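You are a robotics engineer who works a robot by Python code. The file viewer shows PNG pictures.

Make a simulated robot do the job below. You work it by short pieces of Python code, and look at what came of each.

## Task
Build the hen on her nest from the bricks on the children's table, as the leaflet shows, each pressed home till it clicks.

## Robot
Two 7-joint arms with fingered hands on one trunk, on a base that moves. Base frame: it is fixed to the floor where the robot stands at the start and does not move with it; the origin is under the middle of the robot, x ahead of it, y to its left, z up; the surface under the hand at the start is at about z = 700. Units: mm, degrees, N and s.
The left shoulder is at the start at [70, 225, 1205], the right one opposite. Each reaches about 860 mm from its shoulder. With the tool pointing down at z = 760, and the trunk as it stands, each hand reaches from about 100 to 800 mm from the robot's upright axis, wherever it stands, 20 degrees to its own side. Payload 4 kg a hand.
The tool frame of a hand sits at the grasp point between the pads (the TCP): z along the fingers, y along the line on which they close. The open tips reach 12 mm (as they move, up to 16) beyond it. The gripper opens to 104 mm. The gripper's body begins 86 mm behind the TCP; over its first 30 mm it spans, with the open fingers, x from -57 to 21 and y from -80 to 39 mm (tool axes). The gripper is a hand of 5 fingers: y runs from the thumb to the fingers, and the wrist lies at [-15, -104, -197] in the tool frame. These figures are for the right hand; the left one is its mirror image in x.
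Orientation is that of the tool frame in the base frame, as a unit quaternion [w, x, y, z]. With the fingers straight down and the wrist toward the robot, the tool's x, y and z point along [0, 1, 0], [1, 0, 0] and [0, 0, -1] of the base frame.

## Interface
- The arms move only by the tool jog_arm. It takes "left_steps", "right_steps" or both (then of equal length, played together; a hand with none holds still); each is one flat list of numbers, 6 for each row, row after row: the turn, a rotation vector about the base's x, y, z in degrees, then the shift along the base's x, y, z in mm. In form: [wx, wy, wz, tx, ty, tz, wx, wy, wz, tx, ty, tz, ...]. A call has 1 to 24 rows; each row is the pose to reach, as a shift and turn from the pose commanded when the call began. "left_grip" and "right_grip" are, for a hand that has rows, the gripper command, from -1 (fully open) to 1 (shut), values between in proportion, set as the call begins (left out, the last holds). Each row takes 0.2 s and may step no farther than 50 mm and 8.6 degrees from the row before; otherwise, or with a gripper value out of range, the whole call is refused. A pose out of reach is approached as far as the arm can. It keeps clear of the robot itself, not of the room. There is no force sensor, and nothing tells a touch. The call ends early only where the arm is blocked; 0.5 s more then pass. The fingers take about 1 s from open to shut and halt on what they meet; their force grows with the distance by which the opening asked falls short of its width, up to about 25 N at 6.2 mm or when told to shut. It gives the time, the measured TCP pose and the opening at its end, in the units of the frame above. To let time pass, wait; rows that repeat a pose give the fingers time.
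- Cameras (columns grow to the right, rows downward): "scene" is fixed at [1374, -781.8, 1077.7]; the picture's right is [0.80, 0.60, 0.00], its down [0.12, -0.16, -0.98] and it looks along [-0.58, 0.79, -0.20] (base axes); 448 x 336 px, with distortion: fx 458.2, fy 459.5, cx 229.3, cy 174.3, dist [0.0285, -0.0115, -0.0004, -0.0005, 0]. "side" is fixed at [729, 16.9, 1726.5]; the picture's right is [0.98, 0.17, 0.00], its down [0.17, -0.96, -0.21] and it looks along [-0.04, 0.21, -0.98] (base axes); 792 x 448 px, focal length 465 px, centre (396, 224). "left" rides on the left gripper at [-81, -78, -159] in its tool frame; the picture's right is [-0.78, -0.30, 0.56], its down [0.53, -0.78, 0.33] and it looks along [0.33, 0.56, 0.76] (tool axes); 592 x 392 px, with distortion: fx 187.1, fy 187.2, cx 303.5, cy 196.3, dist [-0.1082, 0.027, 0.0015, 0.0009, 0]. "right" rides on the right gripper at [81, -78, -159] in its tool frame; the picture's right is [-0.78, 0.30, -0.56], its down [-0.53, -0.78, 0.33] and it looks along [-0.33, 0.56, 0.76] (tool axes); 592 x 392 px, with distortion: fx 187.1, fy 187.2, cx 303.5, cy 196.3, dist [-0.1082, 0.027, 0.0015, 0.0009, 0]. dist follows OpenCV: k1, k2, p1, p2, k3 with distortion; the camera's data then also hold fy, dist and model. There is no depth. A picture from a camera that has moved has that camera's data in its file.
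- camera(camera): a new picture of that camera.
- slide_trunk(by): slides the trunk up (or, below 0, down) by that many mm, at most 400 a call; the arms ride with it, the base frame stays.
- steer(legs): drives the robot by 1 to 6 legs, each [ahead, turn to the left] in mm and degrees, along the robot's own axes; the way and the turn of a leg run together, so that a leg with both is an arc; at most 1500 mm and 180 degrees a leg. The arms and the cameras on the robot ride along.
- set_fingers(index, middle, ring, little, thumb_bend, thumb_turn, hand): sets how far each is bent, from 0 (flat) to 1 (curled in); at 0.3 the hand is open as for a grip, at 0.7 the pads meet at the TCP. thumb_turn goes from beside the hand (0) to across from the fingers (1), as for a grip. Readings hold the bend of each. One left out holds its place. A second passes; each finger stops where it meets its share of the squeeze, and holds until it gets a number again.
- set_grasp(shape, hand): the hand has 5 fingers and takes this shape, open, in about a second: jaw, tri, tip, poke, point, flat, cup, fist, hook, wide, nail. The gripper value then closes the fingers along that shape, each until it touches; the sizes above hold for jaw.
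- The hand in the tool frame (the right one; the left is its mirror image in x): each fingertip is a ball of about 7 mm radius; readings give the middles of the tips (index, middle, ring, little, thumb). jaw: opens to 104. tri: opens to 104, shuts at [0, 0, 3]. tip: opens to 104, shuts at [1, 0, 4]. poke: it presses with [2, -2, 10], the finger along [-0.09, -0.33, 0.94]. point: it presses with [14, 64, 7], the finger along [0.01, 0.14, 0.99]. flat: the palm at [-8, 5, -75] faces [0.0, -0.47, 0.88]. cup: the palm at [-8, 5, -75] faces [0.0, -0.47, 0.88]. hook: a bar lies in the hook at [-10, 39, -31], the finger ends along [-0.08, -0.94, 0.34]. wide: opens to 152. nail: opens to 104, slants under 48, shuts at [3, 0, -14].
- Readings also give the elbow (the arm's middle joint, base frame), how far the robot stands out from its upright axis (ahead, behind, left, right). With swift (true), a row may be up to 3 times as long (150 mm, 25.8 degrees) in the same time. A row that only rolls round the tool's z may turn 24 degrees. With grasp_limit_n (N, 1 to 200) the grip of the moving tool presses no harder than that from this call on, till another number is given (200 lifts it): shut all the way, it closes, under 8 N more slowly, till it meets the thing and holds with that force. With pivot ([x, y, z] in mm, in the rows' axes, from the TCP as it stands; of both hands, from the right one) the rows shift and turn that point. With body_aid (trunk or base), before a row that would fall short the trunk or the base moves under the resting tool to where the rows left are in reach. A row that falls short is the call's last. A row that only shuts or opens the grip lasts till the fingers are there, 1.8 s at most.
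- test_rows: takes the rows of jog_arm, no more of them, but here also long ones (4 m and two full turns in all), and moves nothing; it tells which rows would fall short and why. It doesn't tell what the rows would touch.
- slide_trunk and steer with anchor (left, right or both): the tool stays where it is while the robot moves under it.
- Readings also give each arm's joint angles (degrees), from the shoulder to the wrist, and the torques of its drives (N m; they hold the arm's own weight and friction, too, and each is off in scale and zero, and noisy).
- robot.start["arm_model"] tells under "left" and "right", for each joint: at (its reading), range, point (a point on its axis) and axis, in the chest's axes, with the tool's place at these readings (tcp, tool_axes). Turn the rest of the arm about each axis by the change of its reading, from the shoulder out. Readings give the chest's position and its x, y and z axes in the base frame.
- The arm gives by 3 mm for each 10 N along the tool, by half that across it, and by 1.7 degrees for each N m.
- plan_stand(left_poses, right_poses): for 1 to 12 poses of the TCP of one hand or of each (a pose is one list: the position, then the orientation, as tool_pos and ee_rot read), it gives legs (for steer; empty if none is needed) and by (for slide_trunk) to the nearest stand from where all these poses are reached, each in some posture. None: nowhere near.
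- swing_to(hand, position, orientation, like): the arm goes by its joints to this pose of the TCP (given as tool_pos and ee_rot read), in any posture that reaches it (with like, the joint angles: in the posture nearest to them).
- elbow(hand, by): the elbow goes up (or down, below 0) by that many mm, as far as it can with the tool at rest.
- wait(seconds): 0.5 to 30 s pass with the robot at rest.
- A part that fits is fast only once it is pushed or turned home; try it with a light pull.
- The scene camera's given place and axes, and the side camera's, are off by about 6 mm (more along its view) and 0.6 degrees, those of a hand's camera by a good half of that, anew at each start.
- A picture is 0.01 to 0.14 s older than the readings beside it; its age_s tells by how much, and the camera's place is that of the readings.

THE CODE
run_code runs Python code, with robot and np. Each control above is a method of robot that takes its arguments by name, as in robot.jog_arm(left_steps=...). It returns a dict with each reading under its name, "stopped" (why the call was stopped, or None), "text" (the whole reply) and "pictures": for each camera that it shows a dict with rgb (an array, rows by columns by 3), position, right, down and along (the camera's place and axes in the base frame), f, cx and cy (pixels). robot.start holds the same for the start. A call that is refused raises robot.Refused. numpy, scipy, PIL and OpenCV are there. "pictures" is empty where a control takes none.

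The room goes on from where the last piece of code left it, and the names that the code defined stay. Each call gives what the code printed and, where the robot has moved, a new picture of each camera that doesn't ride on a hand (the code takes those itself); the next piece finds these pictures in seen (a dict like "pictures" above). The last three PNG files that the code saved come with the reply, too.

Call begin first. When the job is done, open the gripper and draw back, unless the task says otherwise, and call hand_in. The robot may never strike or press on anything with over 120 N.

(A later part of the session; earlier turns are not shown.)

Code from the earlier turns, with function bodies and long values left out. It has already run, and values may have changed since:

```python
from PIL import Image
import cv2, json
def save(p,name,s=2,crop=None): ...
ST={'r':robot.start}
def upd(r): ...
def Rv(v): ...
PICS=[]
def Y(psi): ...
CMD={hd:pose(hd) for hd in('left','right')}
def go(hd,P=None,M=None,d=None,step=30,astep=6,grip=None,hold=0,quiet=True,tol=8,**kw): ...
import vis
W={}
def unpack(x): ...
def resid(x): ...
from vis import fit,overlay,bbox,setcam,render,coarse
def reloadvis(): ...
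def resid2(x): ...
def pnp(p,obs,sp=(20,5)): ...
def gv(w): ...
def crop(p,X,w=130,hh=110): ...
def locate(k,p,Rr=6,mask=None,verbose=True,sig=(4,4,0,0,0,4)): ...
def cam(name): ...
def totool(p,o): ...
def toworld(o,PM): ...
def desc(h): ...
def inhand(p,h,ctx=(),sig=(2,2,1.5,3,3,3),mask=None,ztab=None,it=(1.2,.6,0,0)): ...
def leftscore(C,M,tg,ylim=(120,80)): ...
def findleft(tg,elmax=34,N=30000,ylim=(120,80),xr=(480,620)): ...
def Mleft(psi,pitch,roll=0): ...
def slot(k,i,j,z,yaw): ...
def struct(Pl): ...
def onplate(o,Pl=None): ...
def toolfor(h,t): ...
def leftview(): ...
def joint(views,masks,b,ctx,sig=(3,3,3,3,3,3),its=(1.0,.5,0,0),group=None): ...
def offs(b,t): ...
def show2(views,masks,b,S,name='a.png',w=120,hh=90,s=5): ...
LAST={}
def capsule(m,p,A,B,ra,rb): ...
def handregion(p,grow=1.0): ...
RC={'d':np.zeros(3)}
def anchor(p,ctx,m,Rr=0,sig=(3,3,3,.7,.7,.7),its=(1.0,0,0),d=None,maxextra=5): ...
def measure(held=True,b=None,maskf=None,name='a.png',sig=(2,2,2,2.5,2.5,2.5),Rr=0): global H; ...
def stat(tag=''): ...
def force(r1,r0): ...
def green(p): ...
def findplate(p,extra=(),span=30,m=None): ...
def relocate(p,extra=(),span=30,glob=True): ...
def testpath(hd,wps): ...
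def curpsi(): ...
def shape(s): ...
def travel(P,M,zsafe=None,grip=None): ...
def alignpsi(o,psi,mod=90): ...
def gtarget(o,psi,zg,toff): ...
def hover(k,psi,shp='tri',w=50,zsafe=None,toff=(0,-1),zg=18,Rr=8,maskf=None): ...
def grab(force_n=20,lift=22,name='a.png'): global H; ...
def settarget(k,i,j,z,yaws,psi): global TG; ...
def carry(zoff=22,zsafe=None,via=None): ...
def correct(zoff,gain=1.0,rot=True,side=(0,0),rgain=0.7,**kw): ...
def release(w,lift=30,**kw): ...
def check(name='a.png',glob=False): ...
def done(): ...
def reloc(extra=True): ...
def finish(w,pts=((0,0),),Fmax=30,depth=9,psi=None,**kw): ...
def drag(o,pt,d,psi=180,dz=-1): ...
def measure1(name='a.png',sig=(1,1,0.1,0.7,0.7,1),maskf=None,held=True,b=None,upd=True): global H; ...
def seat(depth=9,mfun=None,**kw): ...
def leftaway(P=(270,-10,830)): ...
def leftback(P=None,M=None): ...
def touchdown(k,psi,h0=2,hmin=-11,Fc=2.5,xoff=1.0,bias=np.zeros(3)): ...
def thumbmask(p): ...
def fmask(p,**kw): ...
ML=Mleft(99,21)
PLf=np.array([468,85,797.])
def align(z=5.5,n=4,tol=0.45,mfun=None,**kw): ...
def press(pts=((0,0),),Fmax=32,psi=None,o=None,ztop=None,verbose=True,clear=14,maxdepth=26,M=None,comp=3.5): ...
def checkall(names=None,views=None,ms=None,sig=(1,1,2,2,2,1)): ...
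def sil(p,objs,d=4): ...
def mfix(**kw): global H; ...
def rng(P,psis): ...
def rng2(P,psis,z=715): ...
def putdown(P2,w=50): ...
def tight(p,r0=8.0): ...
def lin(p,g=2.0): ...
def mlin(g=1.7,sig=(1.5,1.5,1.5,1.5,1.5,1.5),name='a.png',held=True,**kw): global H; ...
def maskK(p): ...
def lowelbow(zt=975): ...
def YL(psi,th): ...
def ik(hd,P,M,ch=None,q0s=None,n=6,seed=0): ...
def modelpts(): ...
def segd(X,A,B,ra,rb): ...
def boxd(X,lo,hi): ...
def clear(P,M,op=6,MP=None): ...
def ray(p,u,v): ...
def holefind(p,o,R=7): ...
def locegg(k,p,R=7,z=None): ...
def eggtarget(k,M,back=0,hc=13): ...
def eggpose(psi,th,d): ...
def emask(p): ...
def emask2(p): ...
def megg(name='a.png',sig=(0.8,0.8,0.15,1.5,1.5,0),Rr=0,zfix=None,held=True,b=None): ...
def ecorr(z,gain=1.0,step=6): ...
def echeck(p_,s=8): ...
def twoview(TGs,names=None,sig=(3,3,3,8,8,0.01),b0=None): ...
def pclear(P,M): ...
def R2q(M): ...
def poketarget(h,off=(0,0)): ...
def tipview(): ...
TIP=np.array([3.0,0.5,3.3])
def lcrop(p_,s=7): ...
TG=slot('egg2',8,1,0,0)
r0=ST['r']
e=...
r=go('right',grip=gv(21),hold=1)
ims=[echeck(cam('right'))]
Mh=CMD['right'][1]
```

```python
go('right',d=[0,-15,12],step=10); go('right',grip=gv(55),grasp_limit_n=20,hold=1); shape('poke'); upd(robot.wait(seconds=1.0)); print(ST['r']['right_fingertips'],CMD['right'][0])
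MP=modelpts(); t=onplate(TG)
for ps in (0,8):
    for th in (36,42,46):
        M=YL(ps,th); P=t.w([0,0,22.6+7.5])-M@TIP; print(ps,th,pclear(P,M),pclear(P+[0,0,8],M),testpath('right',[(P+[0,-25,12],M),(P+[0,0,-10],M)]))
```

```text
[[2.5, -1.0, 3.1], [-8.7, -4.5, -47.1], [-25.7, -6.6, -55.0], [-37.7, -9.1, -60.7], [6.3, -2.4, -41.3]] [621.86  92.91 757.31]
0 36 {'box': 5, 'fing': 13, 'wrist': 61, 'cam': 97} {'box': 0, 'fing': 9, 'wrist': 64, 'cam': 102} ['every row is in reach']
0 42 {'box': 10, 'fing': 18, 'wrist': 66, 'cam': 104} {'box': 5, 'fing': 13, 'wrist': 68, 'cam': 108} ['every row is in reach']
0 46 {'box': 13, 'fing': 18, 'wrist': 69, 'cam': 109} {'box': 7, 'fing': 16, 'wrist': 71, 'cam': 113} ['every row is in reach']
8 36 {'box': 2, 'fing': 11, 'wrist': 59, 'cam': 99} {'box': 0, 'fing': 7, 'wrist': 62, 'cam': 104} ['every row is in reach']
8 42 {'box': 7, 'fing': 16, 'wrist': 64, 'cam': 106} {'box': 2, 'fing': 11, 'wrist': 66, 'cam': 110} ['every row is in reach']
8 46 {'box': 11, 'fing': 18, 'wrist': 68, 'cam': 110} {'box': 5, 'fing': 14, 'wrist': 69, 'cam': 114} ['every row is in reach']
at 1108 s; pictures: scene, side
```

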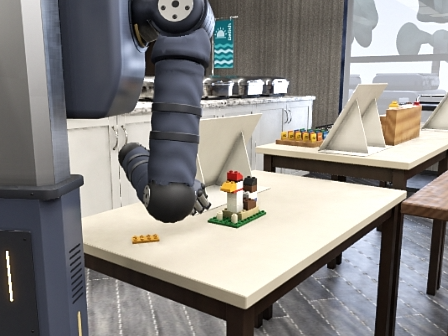

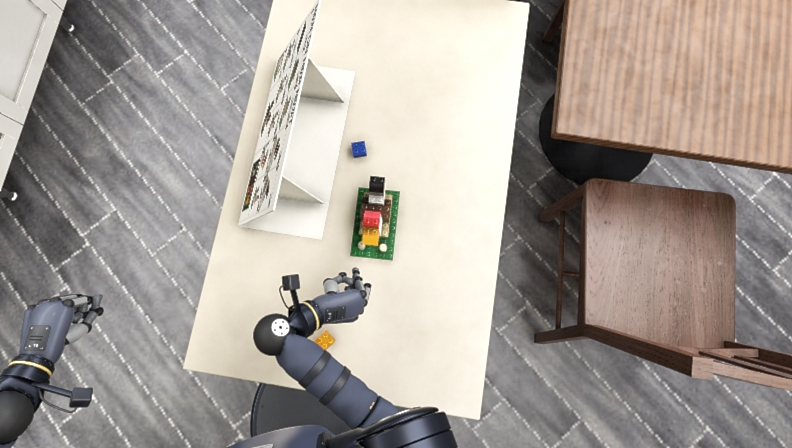

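```python
MPK=YL(0,41); TIP=np.array([2.6,0.0,3.3])
def tipview1(name='a.png'):
    pr=cam('right'); S=struct(W['plate']); t=onplate(TG); m=fmask(pr)|tight(pr,10)
    q,f=anchor(pr,[t],m|sil(pr,[t],4),d=RC['d'],its=(2,1.5,.8,0),maxextra=4); RC['d']=f['x'][:3].copy()
    P,M=q['tool']; tp=P+M@TIP; rel=tp-t.w([0,0,22.6+6.3]); print('anch',f['x'],'rms %.0f'%f['rms'],'tip rel seat',rel)
    bb=crop(q,t.P+[0,0,22],56,50); a,o=overlay(q,[t]+S,bb,9)
    d=tp-q['position']; e1=np.cross(d,[0,0,1.]); e1/=np.linalg.norm(e1); e2=np.cross(d,e1); e2/=np.linalg.norm(e2); an=np.linspace(0,2*np.pi,40)
    uv=(vis.proj(q,tp+7*(np.outer(np.cos(an),e1)+np.outer(np.sin(an),e2)))-bb[:2]+0.5)*9; cv2.polylines(o,[np.round(uv).astype(np.int32)],True,(0,255,255),1)
    LAST['img']=np.vstack([a,o]); LAST['q']=q
    if name: save(np.hstack([LAST['img'],cv2.resize(pr['rgb'][120:320,200:380],(810,900),interpolation=cv2.INTER_CUBIC)]),name,1)
    return rel
go('right',poketarget(10,(0,-25)),MPK,step=10); d=tipview1(None)
AIM=np.array([0,0,7.5]); go('right',d=AIM-d+[0,0,1],step=5); d=tipview1(None)
go('right',d=(AIM-d)*[0.8,0.8,1],step=2); d=tipview1()
```

```text
anch [ 0.29 -0.38 -0.31  0.23  0.06  0.3 ] rms 11 tip rel seat [ -1.67 -22.78   9.48]
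anch [-0.3   0.19 -0.42  0.25  0.08  0.33] rms 12 tip rel seat [ 0.06 -0.75  8.22]
anch [-0.26  0.22 -0.53  0.28  0.09  0.33] rms 11 tip rel seat [ 0.03 -0.81  8.33]
at 1111 s; pictures: scene, side, a.png
```

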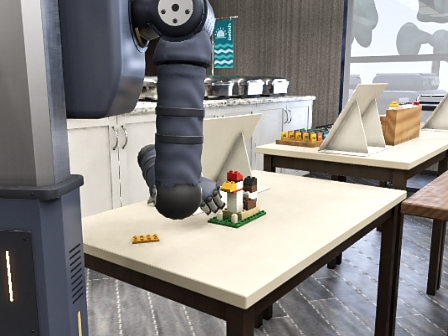

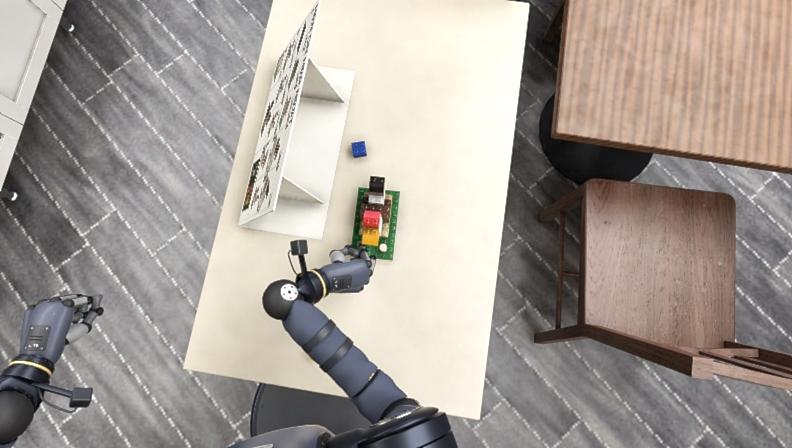

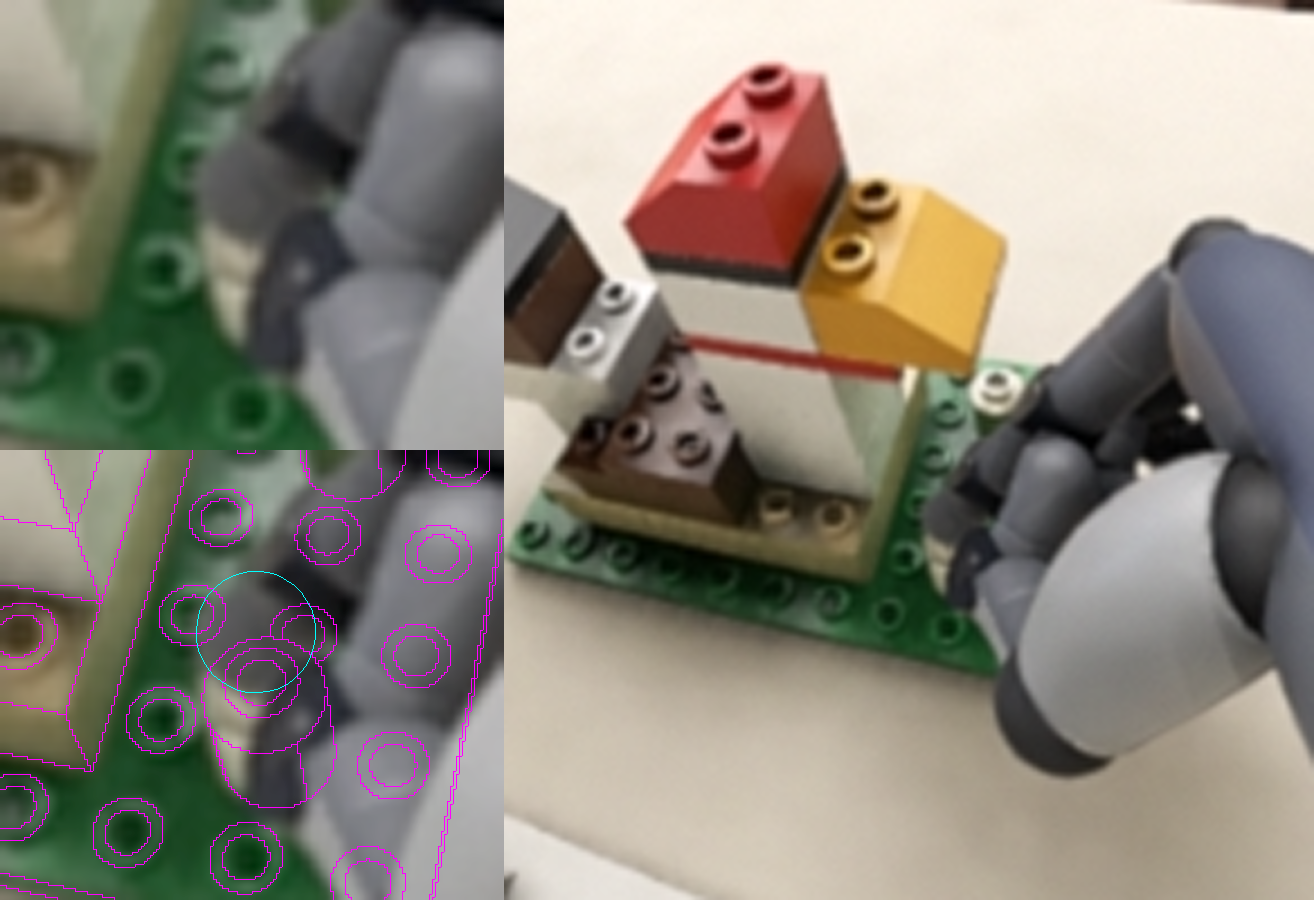

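```python
r0=ST['r']; go('right',d=[0,0.6,-3.0],step=1.5); tot=3; ims=[]
for i in range(7):
    r=go('right',d=[0,0,-2.0],step=1.0,tol=25); tot+=2; F=force(r,r0); print('down %.1f'%tot,'F',F,r['right_fingertips'][0],end=' '); d=tipview1(None); ims.append(cv2.resize(LAST['img'],None,fx=.5,fy=.5,interpolation=cv2.INTER_AREA))
    if F[2]>17 or np.abs(d[:2]).max()>2.5: break
save(np.hstack(ims),'a.png',1)
```

```text
down 5.0 F [0.03 2.92 1.47] [2.5, -1.2, 3.2] anch [ 0.13  0.32 -0.39  0.31  0.13  0.4 ] rms 12 tip rel seat [ 0.6  -0.18  3.98]
down 7.0 F [-0.76  1.11  5.24] [2.5, -1.2, 3.2] anch [0.81 0.53 0.62 0.21 0.11 0.55] rms 13 tip rel seat [ 0.39 -0.68  4.12]
down 9.0 F [0.06 1.53 8.67] [3.3, -2.2, 2.3] anch [ 1.35  0.06 -0.28  0.2   0.07  0.5 ] rms 12 tip rel seat [ 0.4  -0.85  3.15]
down 11.0 F [ 0.48 -1.14 13.66] [1.9, -1.3, 3.0] anch [ 0.51  1.19 -0.35  0.08  0.11  0.44] rms 12 tip rel seat [-0.19 -0.92  3.34]
down 13.0 F [ 1.59  0.13 18.29] [2.4, -1.6, 2.5] anch [ 0.33  1.35 -0.18  0.13  0.03  0.49] rms 11 tip rel seat [ 0.1  -0.87  3.11]
at 1116 s; pictures: scene, side, a.png
```

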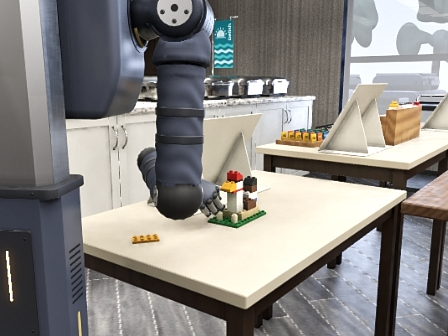

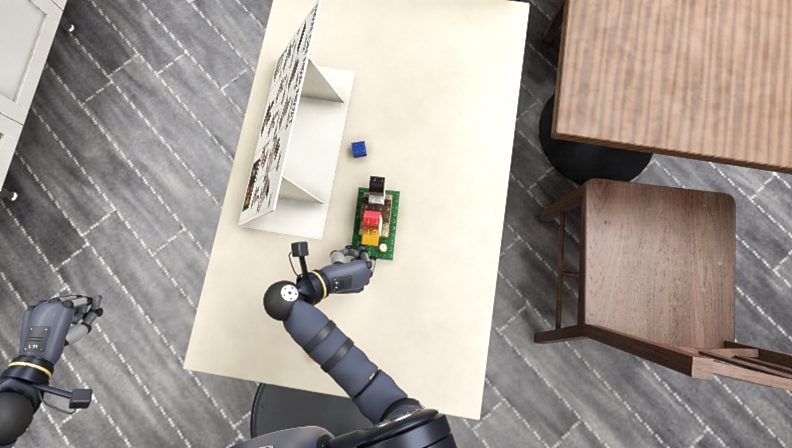

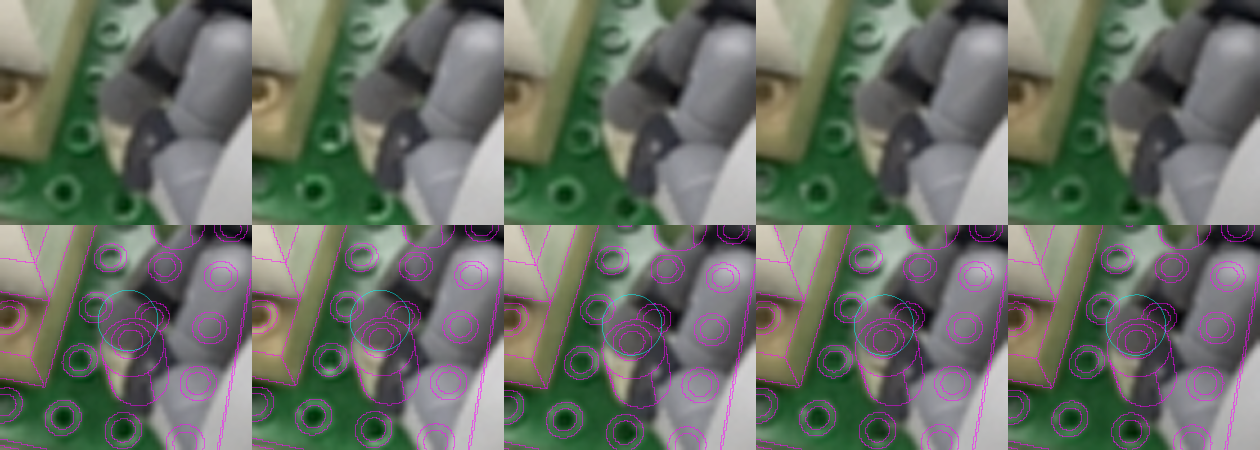

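```python
for i in range(3):
    r=go('right',d=[0,0.3,-2.0],step=1.0,tol=30); tot+=2; F=force(r,r0); print('down %.1f'%tot,'F',F,r['right_fingertips'][0],end=' '); d=tipview1(None)
    if F[2]>26 or np.abs(d[:2]).max()>2.5: break
up=tot-5
go('right',d=[0.3,-0.5,up*0.6],step=1.3,tol=30); d=tipview1(None); go('right',d=[0.5,0,up*0.4+3],step=1.0,tol=25); go('right',d=[0,-8,3],step=2); go('right',d=[0,-28,8],step=8)
ims=[echeck(cam('right'),10)]; go('right',d=[25,-15,0],step=8); ims.append(echeck(cam('right'),10)); save(np.hstack(ims),'a.png',1)
```

```text
down 15.0 F [ 0.31 -2.14 23.91] [2.3, -0.6, 3.3] anch [ 0.43  0.71 -0.36  0.24  0.03  0.48] rms 12 tip rel seat [ 0.25 -1.09  3.65]
down 17.0 F [ 2.52 -2.36 26.23] [2.3, -0.6, 3.3] anch [ 0.13  0.85 -0.52  0.24  0.18  0.61] rms 11 tip rel seat [ 0.39 -1.1   3.55]
anch [-0.23 -0.27 -0.18  0.16  0.06  0.49] rms 13 tip rel seat [-1.42 -0.87  3.99]
508 anch [ 0.36  0.58 -0.05  0.23 -0.01  0.31] rms 13.0 | z-only -0.29 rms 14.4 | xy at z0 [ 0.08 -0.28] rms 13.9 0.045
509 anch [ 1.8   0.57  0.79  0.13 -0.04  0.27] rms 12.8 | z-only -0.09 rms 15.0 | xy at z0 [ 0.38 -0.17] rms 12.6 0.044
at 1125 s; pictures: scene, side, a.png
```

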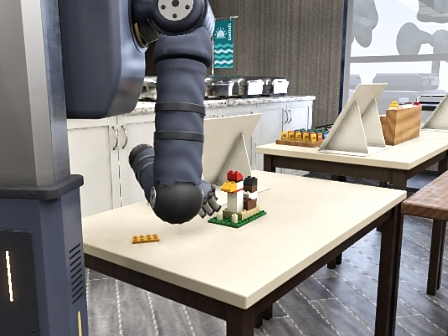

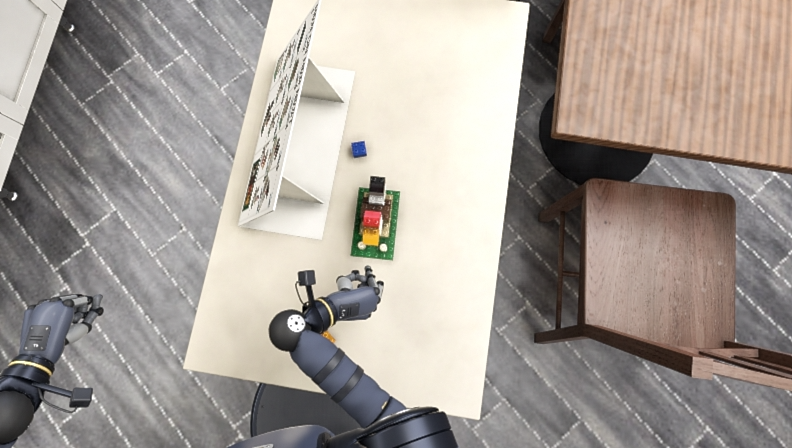

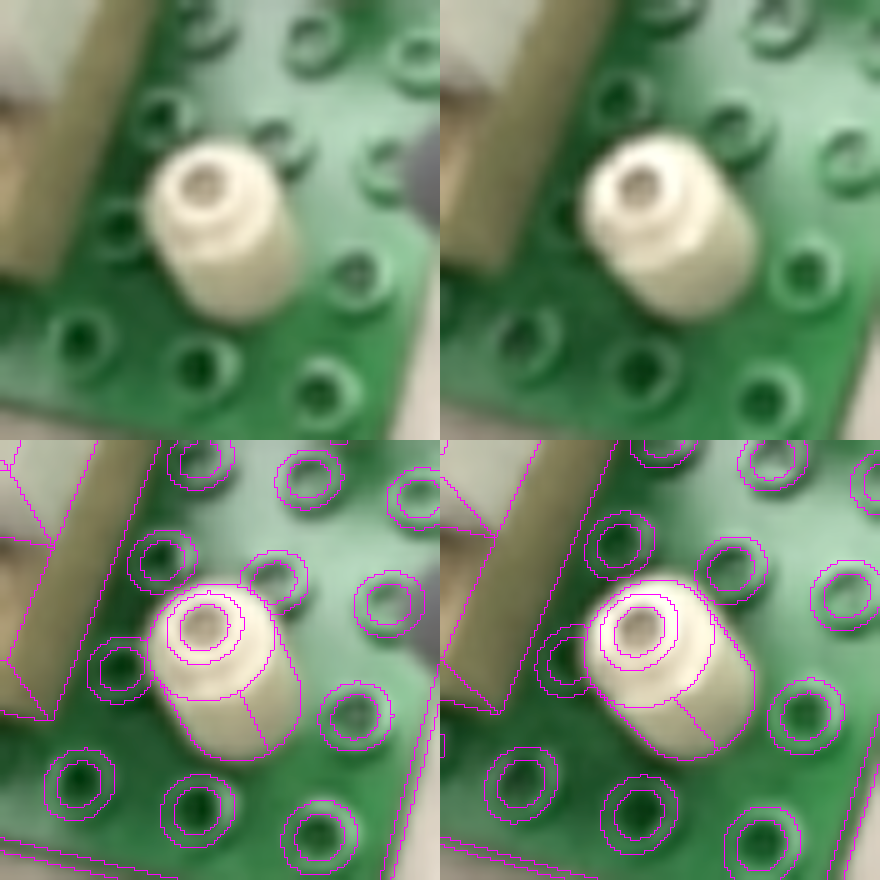

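```python
done()
for P,ps,th in (((690,85,765),18,42),((750,110,765),35,40)):
    r=go('right',P,YL(ps,th),step=22,astep=5); print(r['right_joint angles'],r['right_elbow'])
r=go('right',(800,190,770),YL(55,35),step=22,astep=5); lowelbow(915)
r=go('right',(790,190,770),YL(85,15),step=22,astep=5); lowelbow(915)
go('left',[300,0,850],ML); leftback(PLf+[30,10,-45])
def fullviews(Rr=8):
    vs=[];ms=[]
    for p_ in (cam('right'),cam('left')):
        m=fmask(p_); q,f=anchor(p_,[],m,Rr=Rr,its=(2,1.5,1,.5,0),maxextra=6); vs.append(q); ms.append(m); print(p_['name'],f['x'],'rms %.0f'%f['rms'],'cam',np.round(q['position']))
    LAST.update(views=vs,ms=ms); return vs,ms
vs,ms=fullviews()
checkall(['egg1','egg2'],sig=(1,1,2,3,3,0.01)); checkall(['egg1','egg2'],views=[lin(v,1.8) for v in vs],sig=(1,1,2,3,3,0.01))
S=struct(W['plate']); save(np.hstack([np.vstack(overlay(q,S,crop(q,W['plate'].w([56,0,14]),100,70),7)) for q in vs]),'a.png',1)
```

```text
['tanA', 'tanB', 'tanC', 'w22a', 'w24', 'b13a', 'b13b', 'bplate', 'w23', 'w22b', 'b22', 'w22c', 'kslope', 'rplate', 'w22d', 'oslope', 'kplate', 'rslope', 'egg1', 'egg2']
[-31.0, 15.7, -29.1, 127.1, -56.2, -93.7, 145.5] [913.1, -225.3, 909.5]
[-43.2, 37.1, -18.1, 132.3, -41.6, -76.1, 147.7] [1021.2, -187.5, 982.4]
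[-35.6, 3.3, 29.9, 126.3, 13.4, -46.8, 57.4] [886.0, -273.4, 914.0]
[-33.4, 18.3, 27.3, 125.8, 25.1, -59.7, 30.8] [942.8, -214.3, 921.3]
right [-0.2   1.96 -0.07 -0.01 -0.02  0.54] rms 8 cam [742. 113. 948.]
left [-0.53 -4.02 -1.62 -0.11 -0.03  0.09] rms 17 cam [595. -26. 871.]
  egg1    [-0.14  0.16  0.16  0.72  0.57  0.  ] sd z 0.09
  egg2    [-0.34  0.09  0.33  1.23  1.25  0.  ] sd z 0.10
  egg1    [-0.11  0.07  0.02  0.5   0.58  0.  ] sd z 0.08
  egg2    [-0.39  0.27  0.19  1.44  1.42  0.  ] sd z 0.09
at 1138 s; pictures: scene, side, a.png
```

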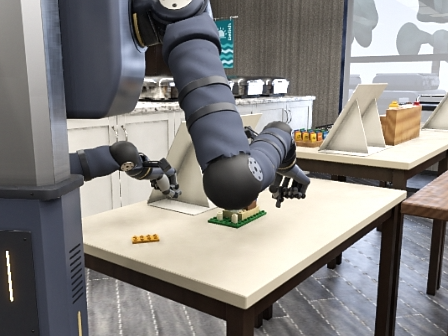

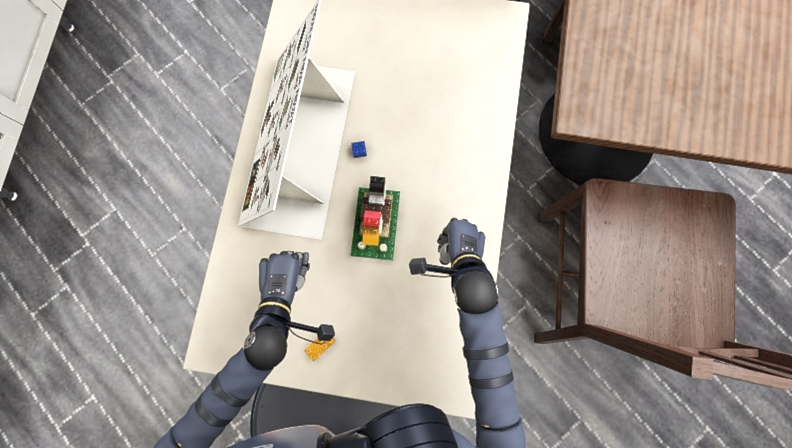

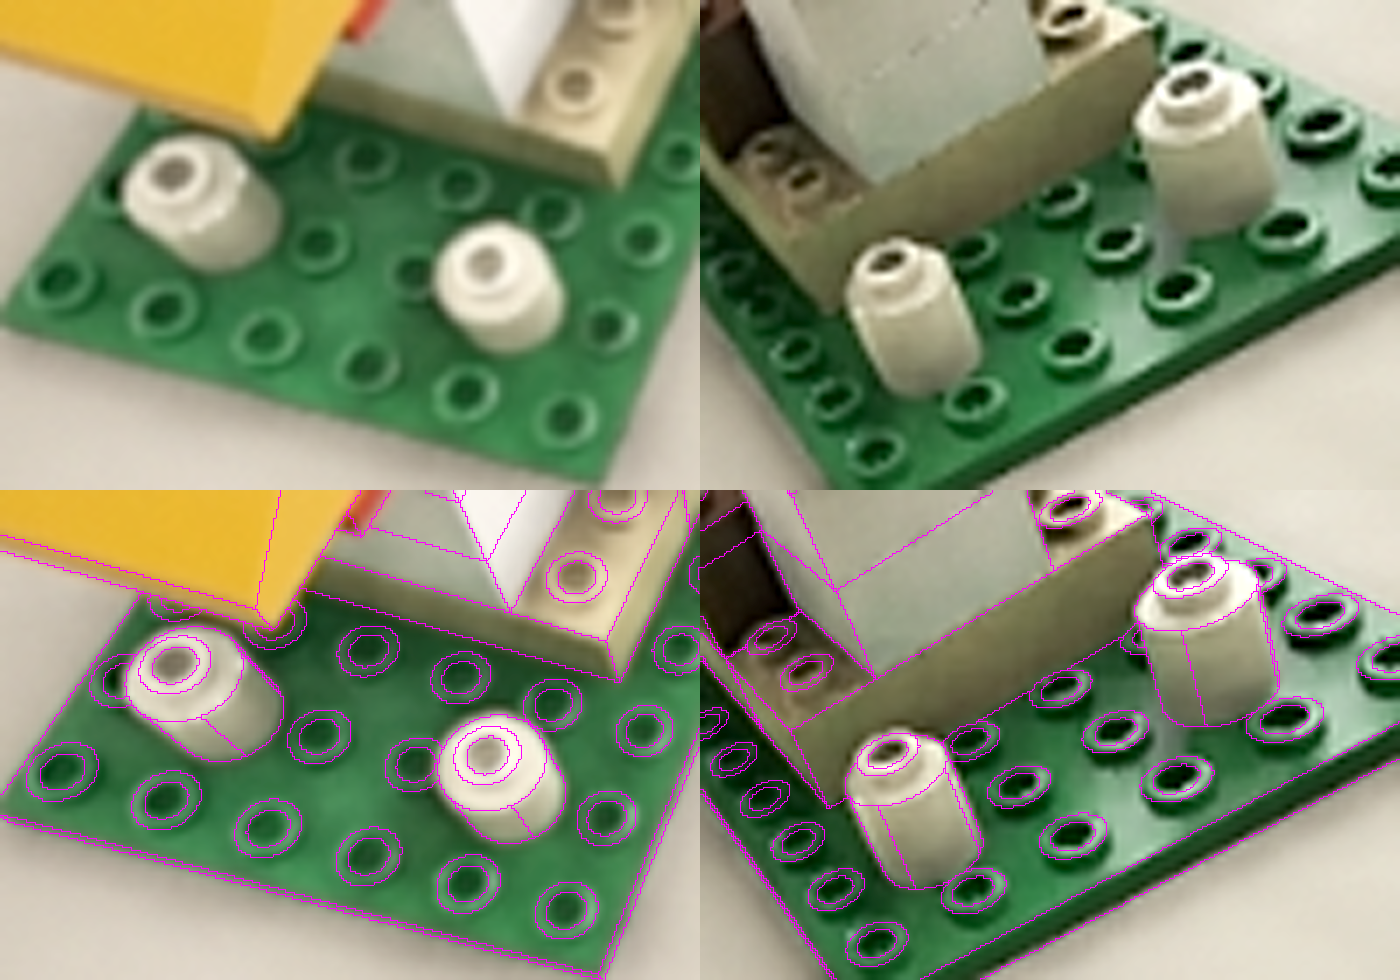

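```python
checkall(views=[lin(v,1.5) for v in vs],sig=(1,1,2,1.5,1.5,1))
save(np.hstack([np.vstack(overlay(q,S,crop(q,W['plate'].w([0,0,55]),230,190),3)) for q in vs]),'a.png',1)
import glob,os
print(sorted(glob.glob('*.png'))); print([(p['id'],p['name'],np.round(p['position']).tolist()) for p in PICS[:40]])
```

```text
tanA    [ 0.23 -0.86  1.72  0.07  0.93  0.39] sd z 0.30
  tanB    [ 0.18 -0.72  1.32  0.12 -0.1   0.28] sd z 0.49
  tanC    [-0.21  0.27  0.08  0.82  0.08  0.01] sd z 0.11
  w22a    [-0.08 -0.16  1.35 -0.01  0.45 -0.19] sd z 1.63
  w24     [-0.   -0.16  0.62  0.99 -0.27  0.  ] sd z 0.32
  b13a    [ 0.02 -0.6   0.42 -0.19  0.02 -0.11] sd z 0.32
  b13b    [-0.35 -0.03 -0.25 -1.52  0.92  0.53] sd z 0.29
  bplate  [-0.22 -0.11  0.16  0.32  0.6   0.18] sd z 0.15
  w23     [ 0.21  0.42  0.56  1.02 -0.45 -0.31] sd z 0.13
  w22b    [ 0.26 -0.04  0.12 -0.13 -0.92 -0.61] sd z 0.25
  b22     [-0.4   0.44 -0.26  0.07  1.32 -0.06] sd z 0.29
  w22c    [ 0.13 -0.19  0.07 -0.59 -0.14 -0.2 ] sd z 0.17
  kslope  [-0.41  0.59 -0.42 -2.16  0.23  0.24] sd z 0.10
  rplate  [-0.15  0.07 -0.72 -1.93  0.7   0.05] sd z 0.27
  w22d    [ 0.21 -0.02  0.3  -0.27 -1.26 -0.06] sd z 0.13
  oslope  [ 0.06 -0.32  0.18 -0.9   0.    0.11] sd z 0.03
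  kplate  [-0.21  0.08  0.1   0.87  0.85  0.1 ] sd z 0.24
  rslope  [ 0.01  0.33  0.03  1.21  0.   -0.22] sd z 0.04
  egg1    [-0.14  0.06  0.09  0.47  0.61  0.03] sd z 0.08
  egg2    [-0.32  0.17  0.27  1.21  1.28  0.13] sd z 0.09
['a.png', 'b.png', 'c.png', 'floor.png', 'l.png', 'nail.png', 'r.png', 'rect.png', 's.png', 'tip.png', 'tri.png']
[(0, 'left', [192.0, 419.0, 960.0]), (1, 'left', [195.0, 217.0, 960.0]), (2, 'left', [300.0, 187.0, 990.0]), (3, 'left', [257.0, 186.0, 912.0]), (4, 'left', [225.0, 187.0, 855.0]), (5, 'left', [224.0, 270.0, 857.0]), (6, 'left', [258.0, 270.0, 915.0]), (7, 'left', [303.0, 270.0, 990.0]), (8, 'left', [299.0, 354.0, 992.0]), (9, 'left', [254.0, 356.0, 914.0]), (10, 'left', [224.0, 355.0, 856.0]), (11, 'left', [257.0, 439.0, 916.0]), (12, 'left', [300.0, 435.0, 988.0]), (13, 'left', [256.0, 523.0, 916.0]), (14, 'left', [224.0, 522.0, 858.0]), (15, 'right', [105.0, 12.0, 1106.0]), (16, 'left', [73.0, 217.0, 1140.0]), (17, 'right', [-62.0, -301.0, 1107.0]), (18, 'left', [102.0, -166.0, 1139.0]), (19, 'right', [597.0, -296.0, 1107.0]), (20, 'left', [391.0, -331.0, 1138.0]), (21, 'right', [597.0, 50.0, 1106.0]), (22, 'left', [391.0, 5.0, 1136.0]), (23, 'right', [757.0, 118.0, 1020.0]), (24, 'left', [438.0, -17.0, 1080.0]), (25, 'right', [757.0, 118.0, 1020.0]), (26, 'left', [438.0, -17.0, 1080.0]), (27, 'right', [757.0, 118.0, 1020.0]), (28, 'left', [438.0, -17.0, 1080.0]), (29, 'right', [777.0, 177.0, 960.0]), (30, 'right', [757.0, 157.0, 930.0]), (31, 'right', [720.0, 186.0, 930.0]), (32, 'right', [728.0, 118.0, 928.0]), (33, 'right', [660.0, 91.0, 940.0]), (34, 'right', [606.0, 102.0, 930.0]), (35, 'right', [618.0, 172.0, 960.0]), (36, 'right', [689.0, 136.0, 939.0]), (37, 'right', [769.0, 178.0, 930.0]), (38, 'left', [503.0, -54.0, 959.0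]), (39, 'right', [578.0, 387.0, 914.0])]
at 1138 s; pictures: a.png
```

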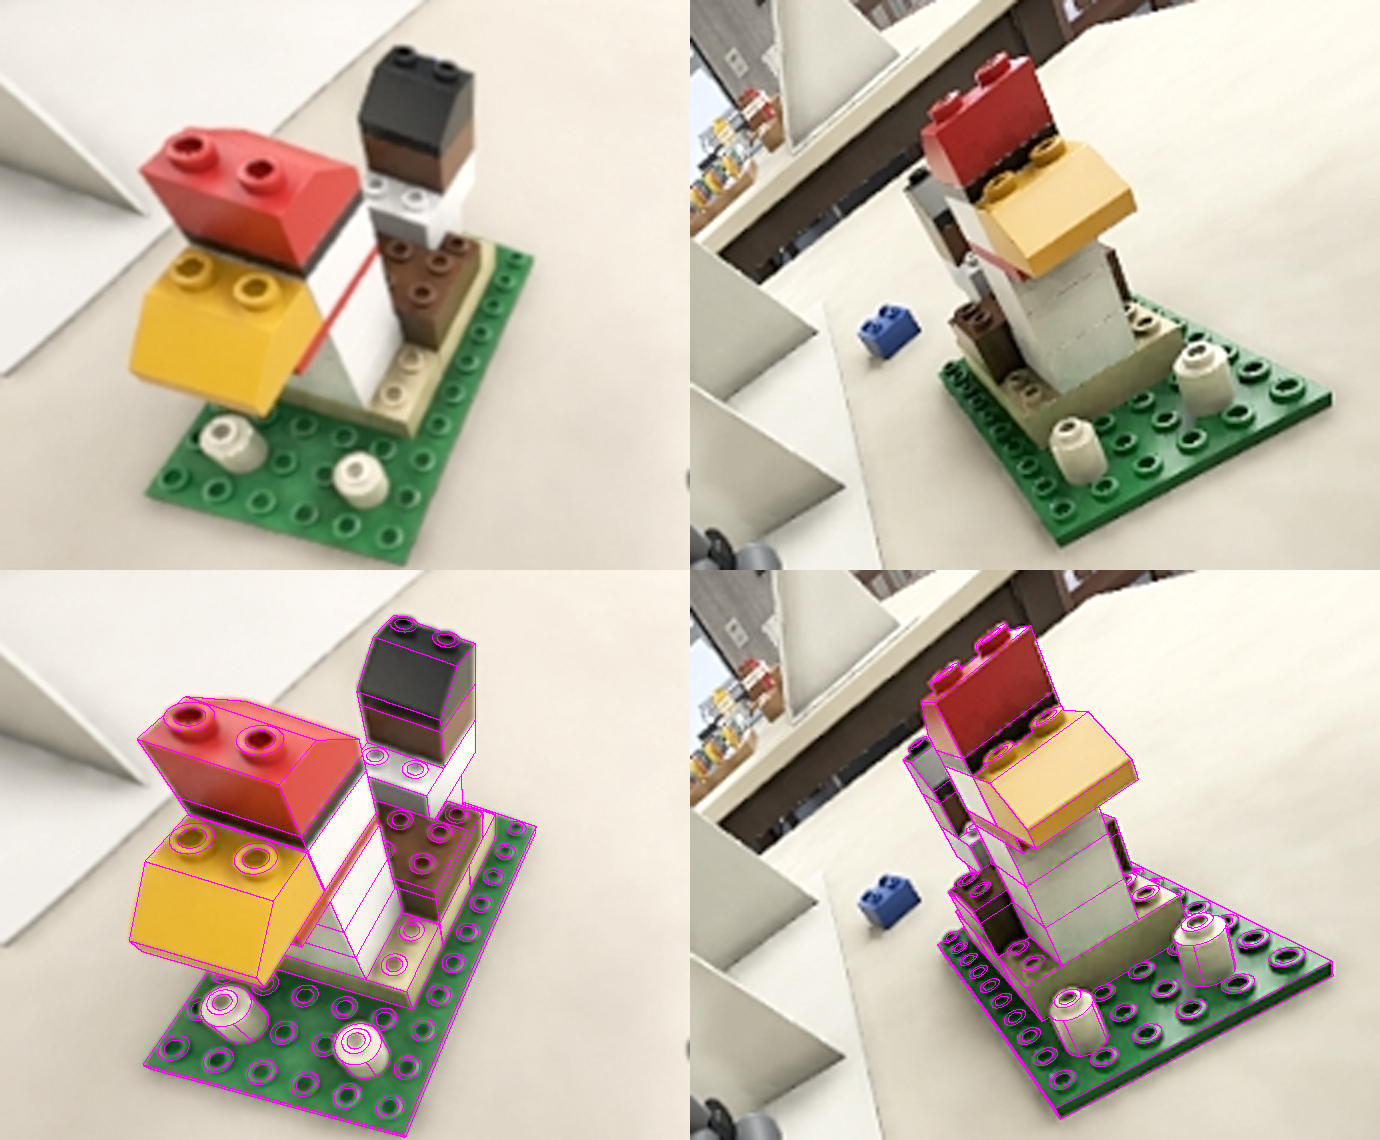

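```python
Image.open('rect.png').save('b.png'); print(Image.open('rect.png').size)
save(np.vstack([np.hstack([PICS[i]['rgb'] for i in (4,5)]),np.hstack([PICS[i]['rgb'] for i in (10,14)])]),'a.png',1.5)
def YP(psi,ph): return Y(psi)@Rv([-ph,0,0])
M=YP(150,42); P=np.array([745,345,765.]); print(M[:,2],'cam',P+M@[81,-78,-159],'wrist',P+M@[-15,-104,-197],'thenar',P+M@[0,-60,-90])
print(clear(P,M,MP=modelpts()))
o=ik('right',P,M,q0s=[np.array([-15,30,30,110,60,-70,-30.])]); print(o)
print(testpath('right',[(np.array([800,280,790.]),YP(120,15)),(P,M)]))
```

```text
(1380, 1020)
[-0.58  0.33 -0.74] cam [846.84 192.67 830.97] wrist [933.59 253.44 841.81] thenar [835.77 292.59 791.74]
{'box': np.float64(80.93775647531666), 'index': np.float64(85.34672570778282), 'thumb': np.float64(97.6625774407247), 'wrist': np.float64(159.0190658497219), 'cam': np.float64(158.26693059904133)}
[(np.float64(2.779985564835664e-11), np.float64(46.90784020319562), array([  0.05,  23.91,  33.44,  69.36, 100.6 , -67.41, -92.48]), array([883.82, -48.66, 895.19]))]
['every row is in reach']
at 1138 s; pictures: scene, side, b.png, a.png
```

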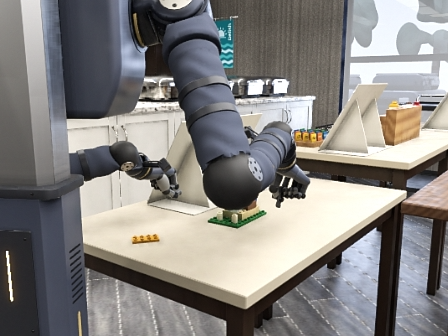

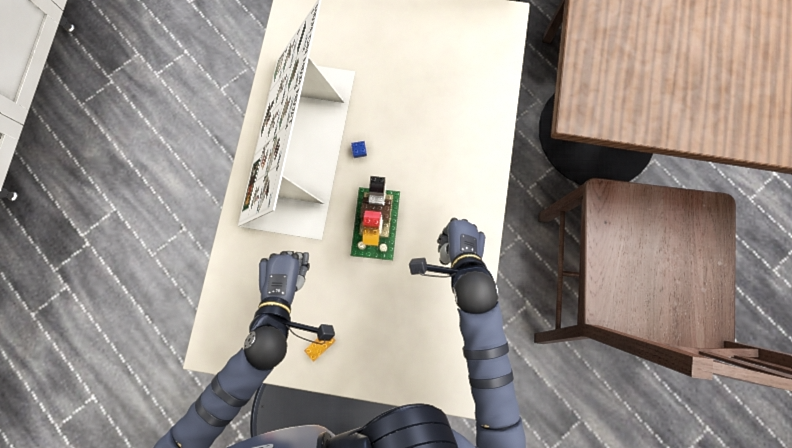

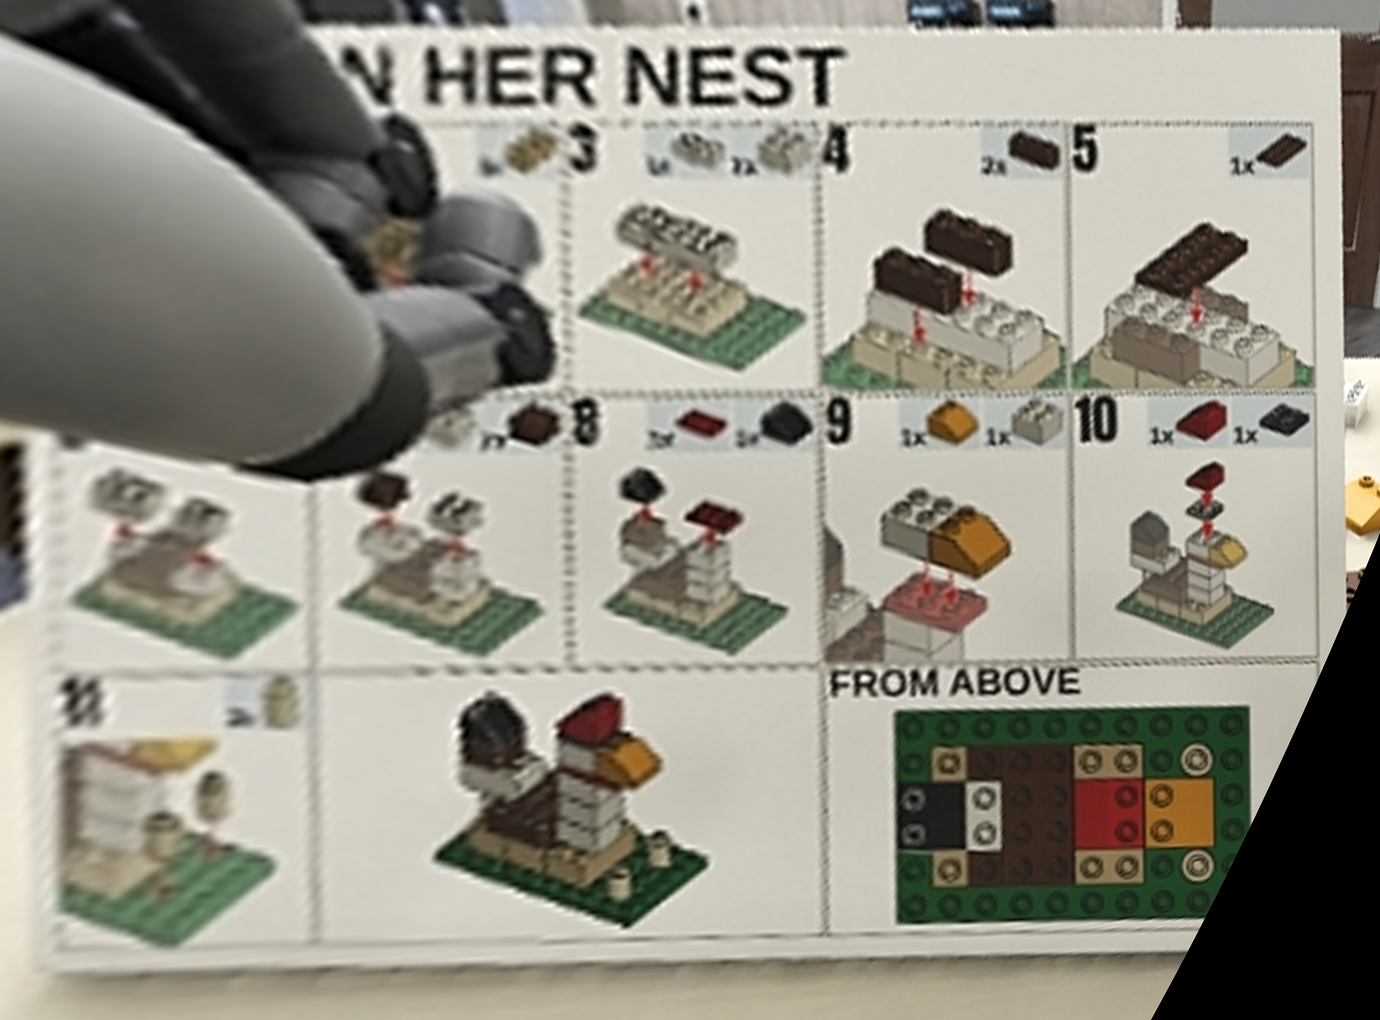

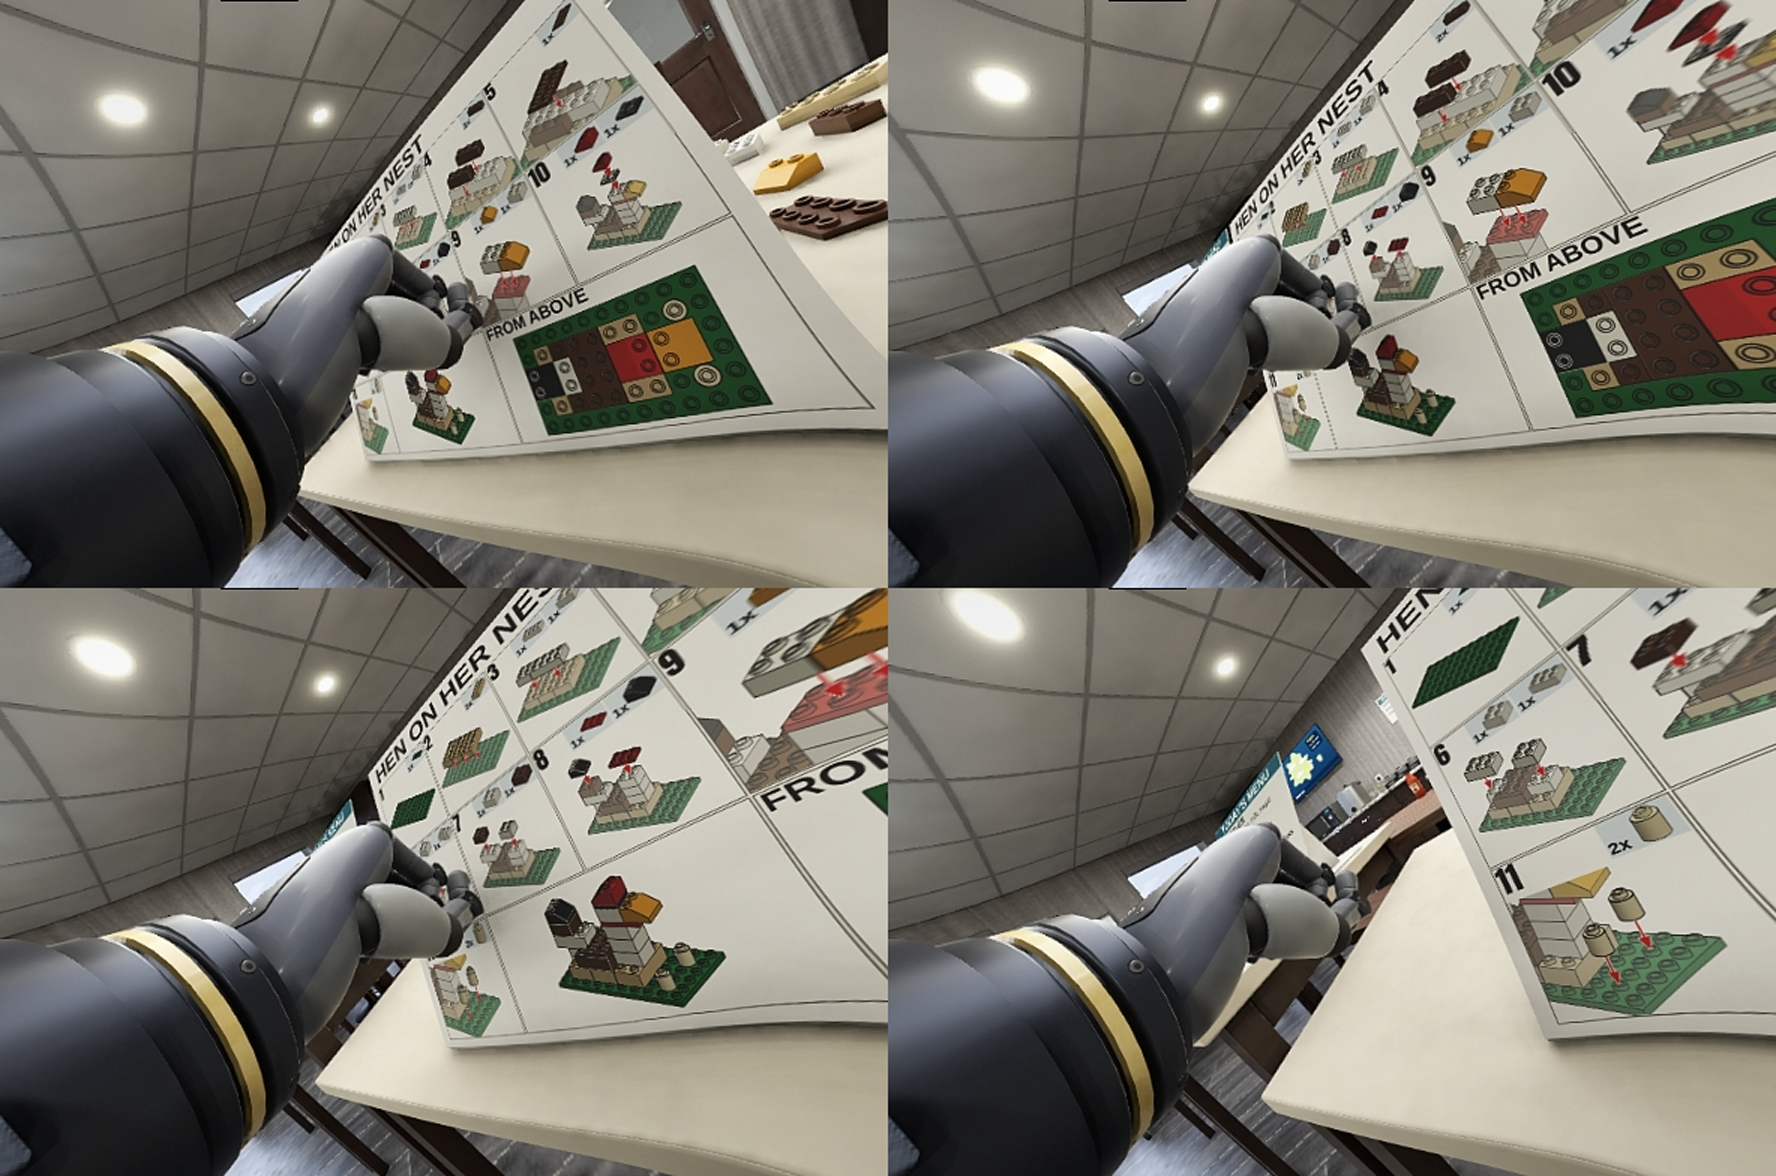

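```python
r=go('right',[800,280,790],YP(120,15),step=22,astep=5); print(r['right_joint angles'],r['right_elbow'])
r=go('right',P,M,step=22,astep=5); print(r['right_joint angles'],r['right_elbow'])
vs,ms=fullviews(); q=vs[0]; S=struct(W['plate']); bb=vis.bbox(q,S,8); print(bb)
a,o=overlay(q,S,bb,4,gamma=1.0); save(np.hstack([a,o]),'a.png',1)
checkall(views=[lin(v,1.5) for v in vs],sig=(1,1,2,1.5,1.5,1))
```

```text
[-34.9, 44.0, 22.1, 111.6, 47.4, -33.8, 1.0] [1030.8, -121.9, 990.5]
[5.9, 67.1, -45.4, 69.7, 23.9, 43.6, 36.9] [1011.5, 38.0, 1055.4]
right [ 0.39  0.53  1.   -0.18  0.    0.8 ] rms 9 cam [845. 183. 831.]
left [-0.48 -4.17 -1.47 -0.1  -0.05  0.06] rms 16 cam [595. -26. 871.]
(0, 9, 266, 240)
  tanA    [ 0.17 -0.02  0.58  0.38  0.65 -0.51] sd z 0.31
  tanB    [ 0.49  0.08 -0.65  0.33 -1.94  0.04] sd z 0.38
  tanC    [-0.15  0.29 -0.03  0.61 -0.33 -0.31] sd z 0.11
  w22a    [ 0.38  0.31  0.07 -0.11  0.7  -0.05] sd z 0.72
  w24     [-0.43 -0.27  2.07  2.27 -2.52  1.35] sd z 0.25
  b13a    [ 0.25  0.42  0.06 -0.67 -0.8  -0.15] sd z 0.42
  b13b    [-0.58 -0.05 -0.23  0.42  1.17  0.49] sd z 0.18
  bplate  [-0.07 -0.3   0.01  0.17 -0.04 -0.45] sd z 0.07
  w23     [ 0.12  0.09  0.06  0.14 -0.02 -0.39] sd z 0.09
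  w22b    [-0.06  0.02  0.26 -0.03  0.59 -0.28] sd z 0.10
  b22     [-0.41  0.07  0.14  0.58  0.83 -0.38] sd z 0.32
  w22c    [-0.02 -0.06 -0.65 -0.62  0.19  0.28] sd z 0.19
  kslope  [-0.21  0.1   0.08 -0.52  0.13 -0.95] sd z 0.08
  rplate  [-0.24 -0.17 -0.11 -0.24  0.21  0.65] sd z 0.17
  w22d    [ 0.53 -0.08 -0.34  0.17 -2.48  0.09] sd z 0.14
  oslope  [-0.18 -0.06  0.15 -0.92  1.01  0.47] sd z 0.03
  kplate  [-0.08 -0.12  0.14  0.63  0.67 -0.37] sd z 0.13
  rslope  [-0.17 -0.05  0.09  0.7   0.47  0.09] sd z 0.05
  egg1    [-0.19 -0.11 -0.04 -0.29  0.52 -0.2 ] sd z 0.04
  egg2    [-0.23  0.07  0.07  0.25  1.11  0.14] sd z 0.06
at 1143 s; pictures: scene, side
```

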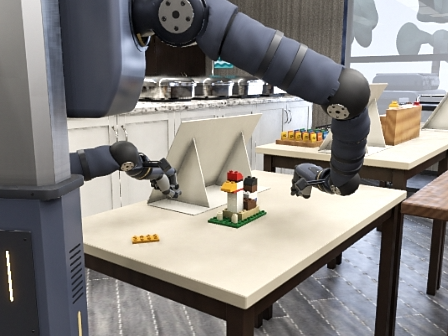

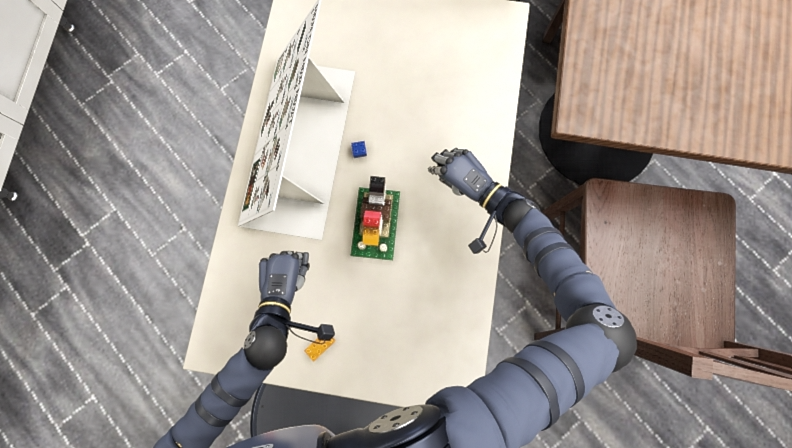

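```python
def ortho(q,xoff,s=7):
    Pl=W['plate']; us=np.arange(-88,92,1/s); zs=np.arange(148,-6,-1/s); U,Z=np.meshgrid(us,zs)
    X=Pl.w(np.stack([-U,np.full(U.shape,xoff),Z],-1).reshape(-1,3)); uv=vis.proj(q,X).reshape(*U.shape,2).astype(np.float32)
    return cv2.remap(q['rgb'],uv[...,0],uv[...,1],cv2.INTER_CUBIC)
im=ortho(vs[0],16); Image.fromarray(im).save('side1.png'); print(im.shape)
```

```text
(1078, 1260, 3)
at 1143 s; pictures: side1.png
```

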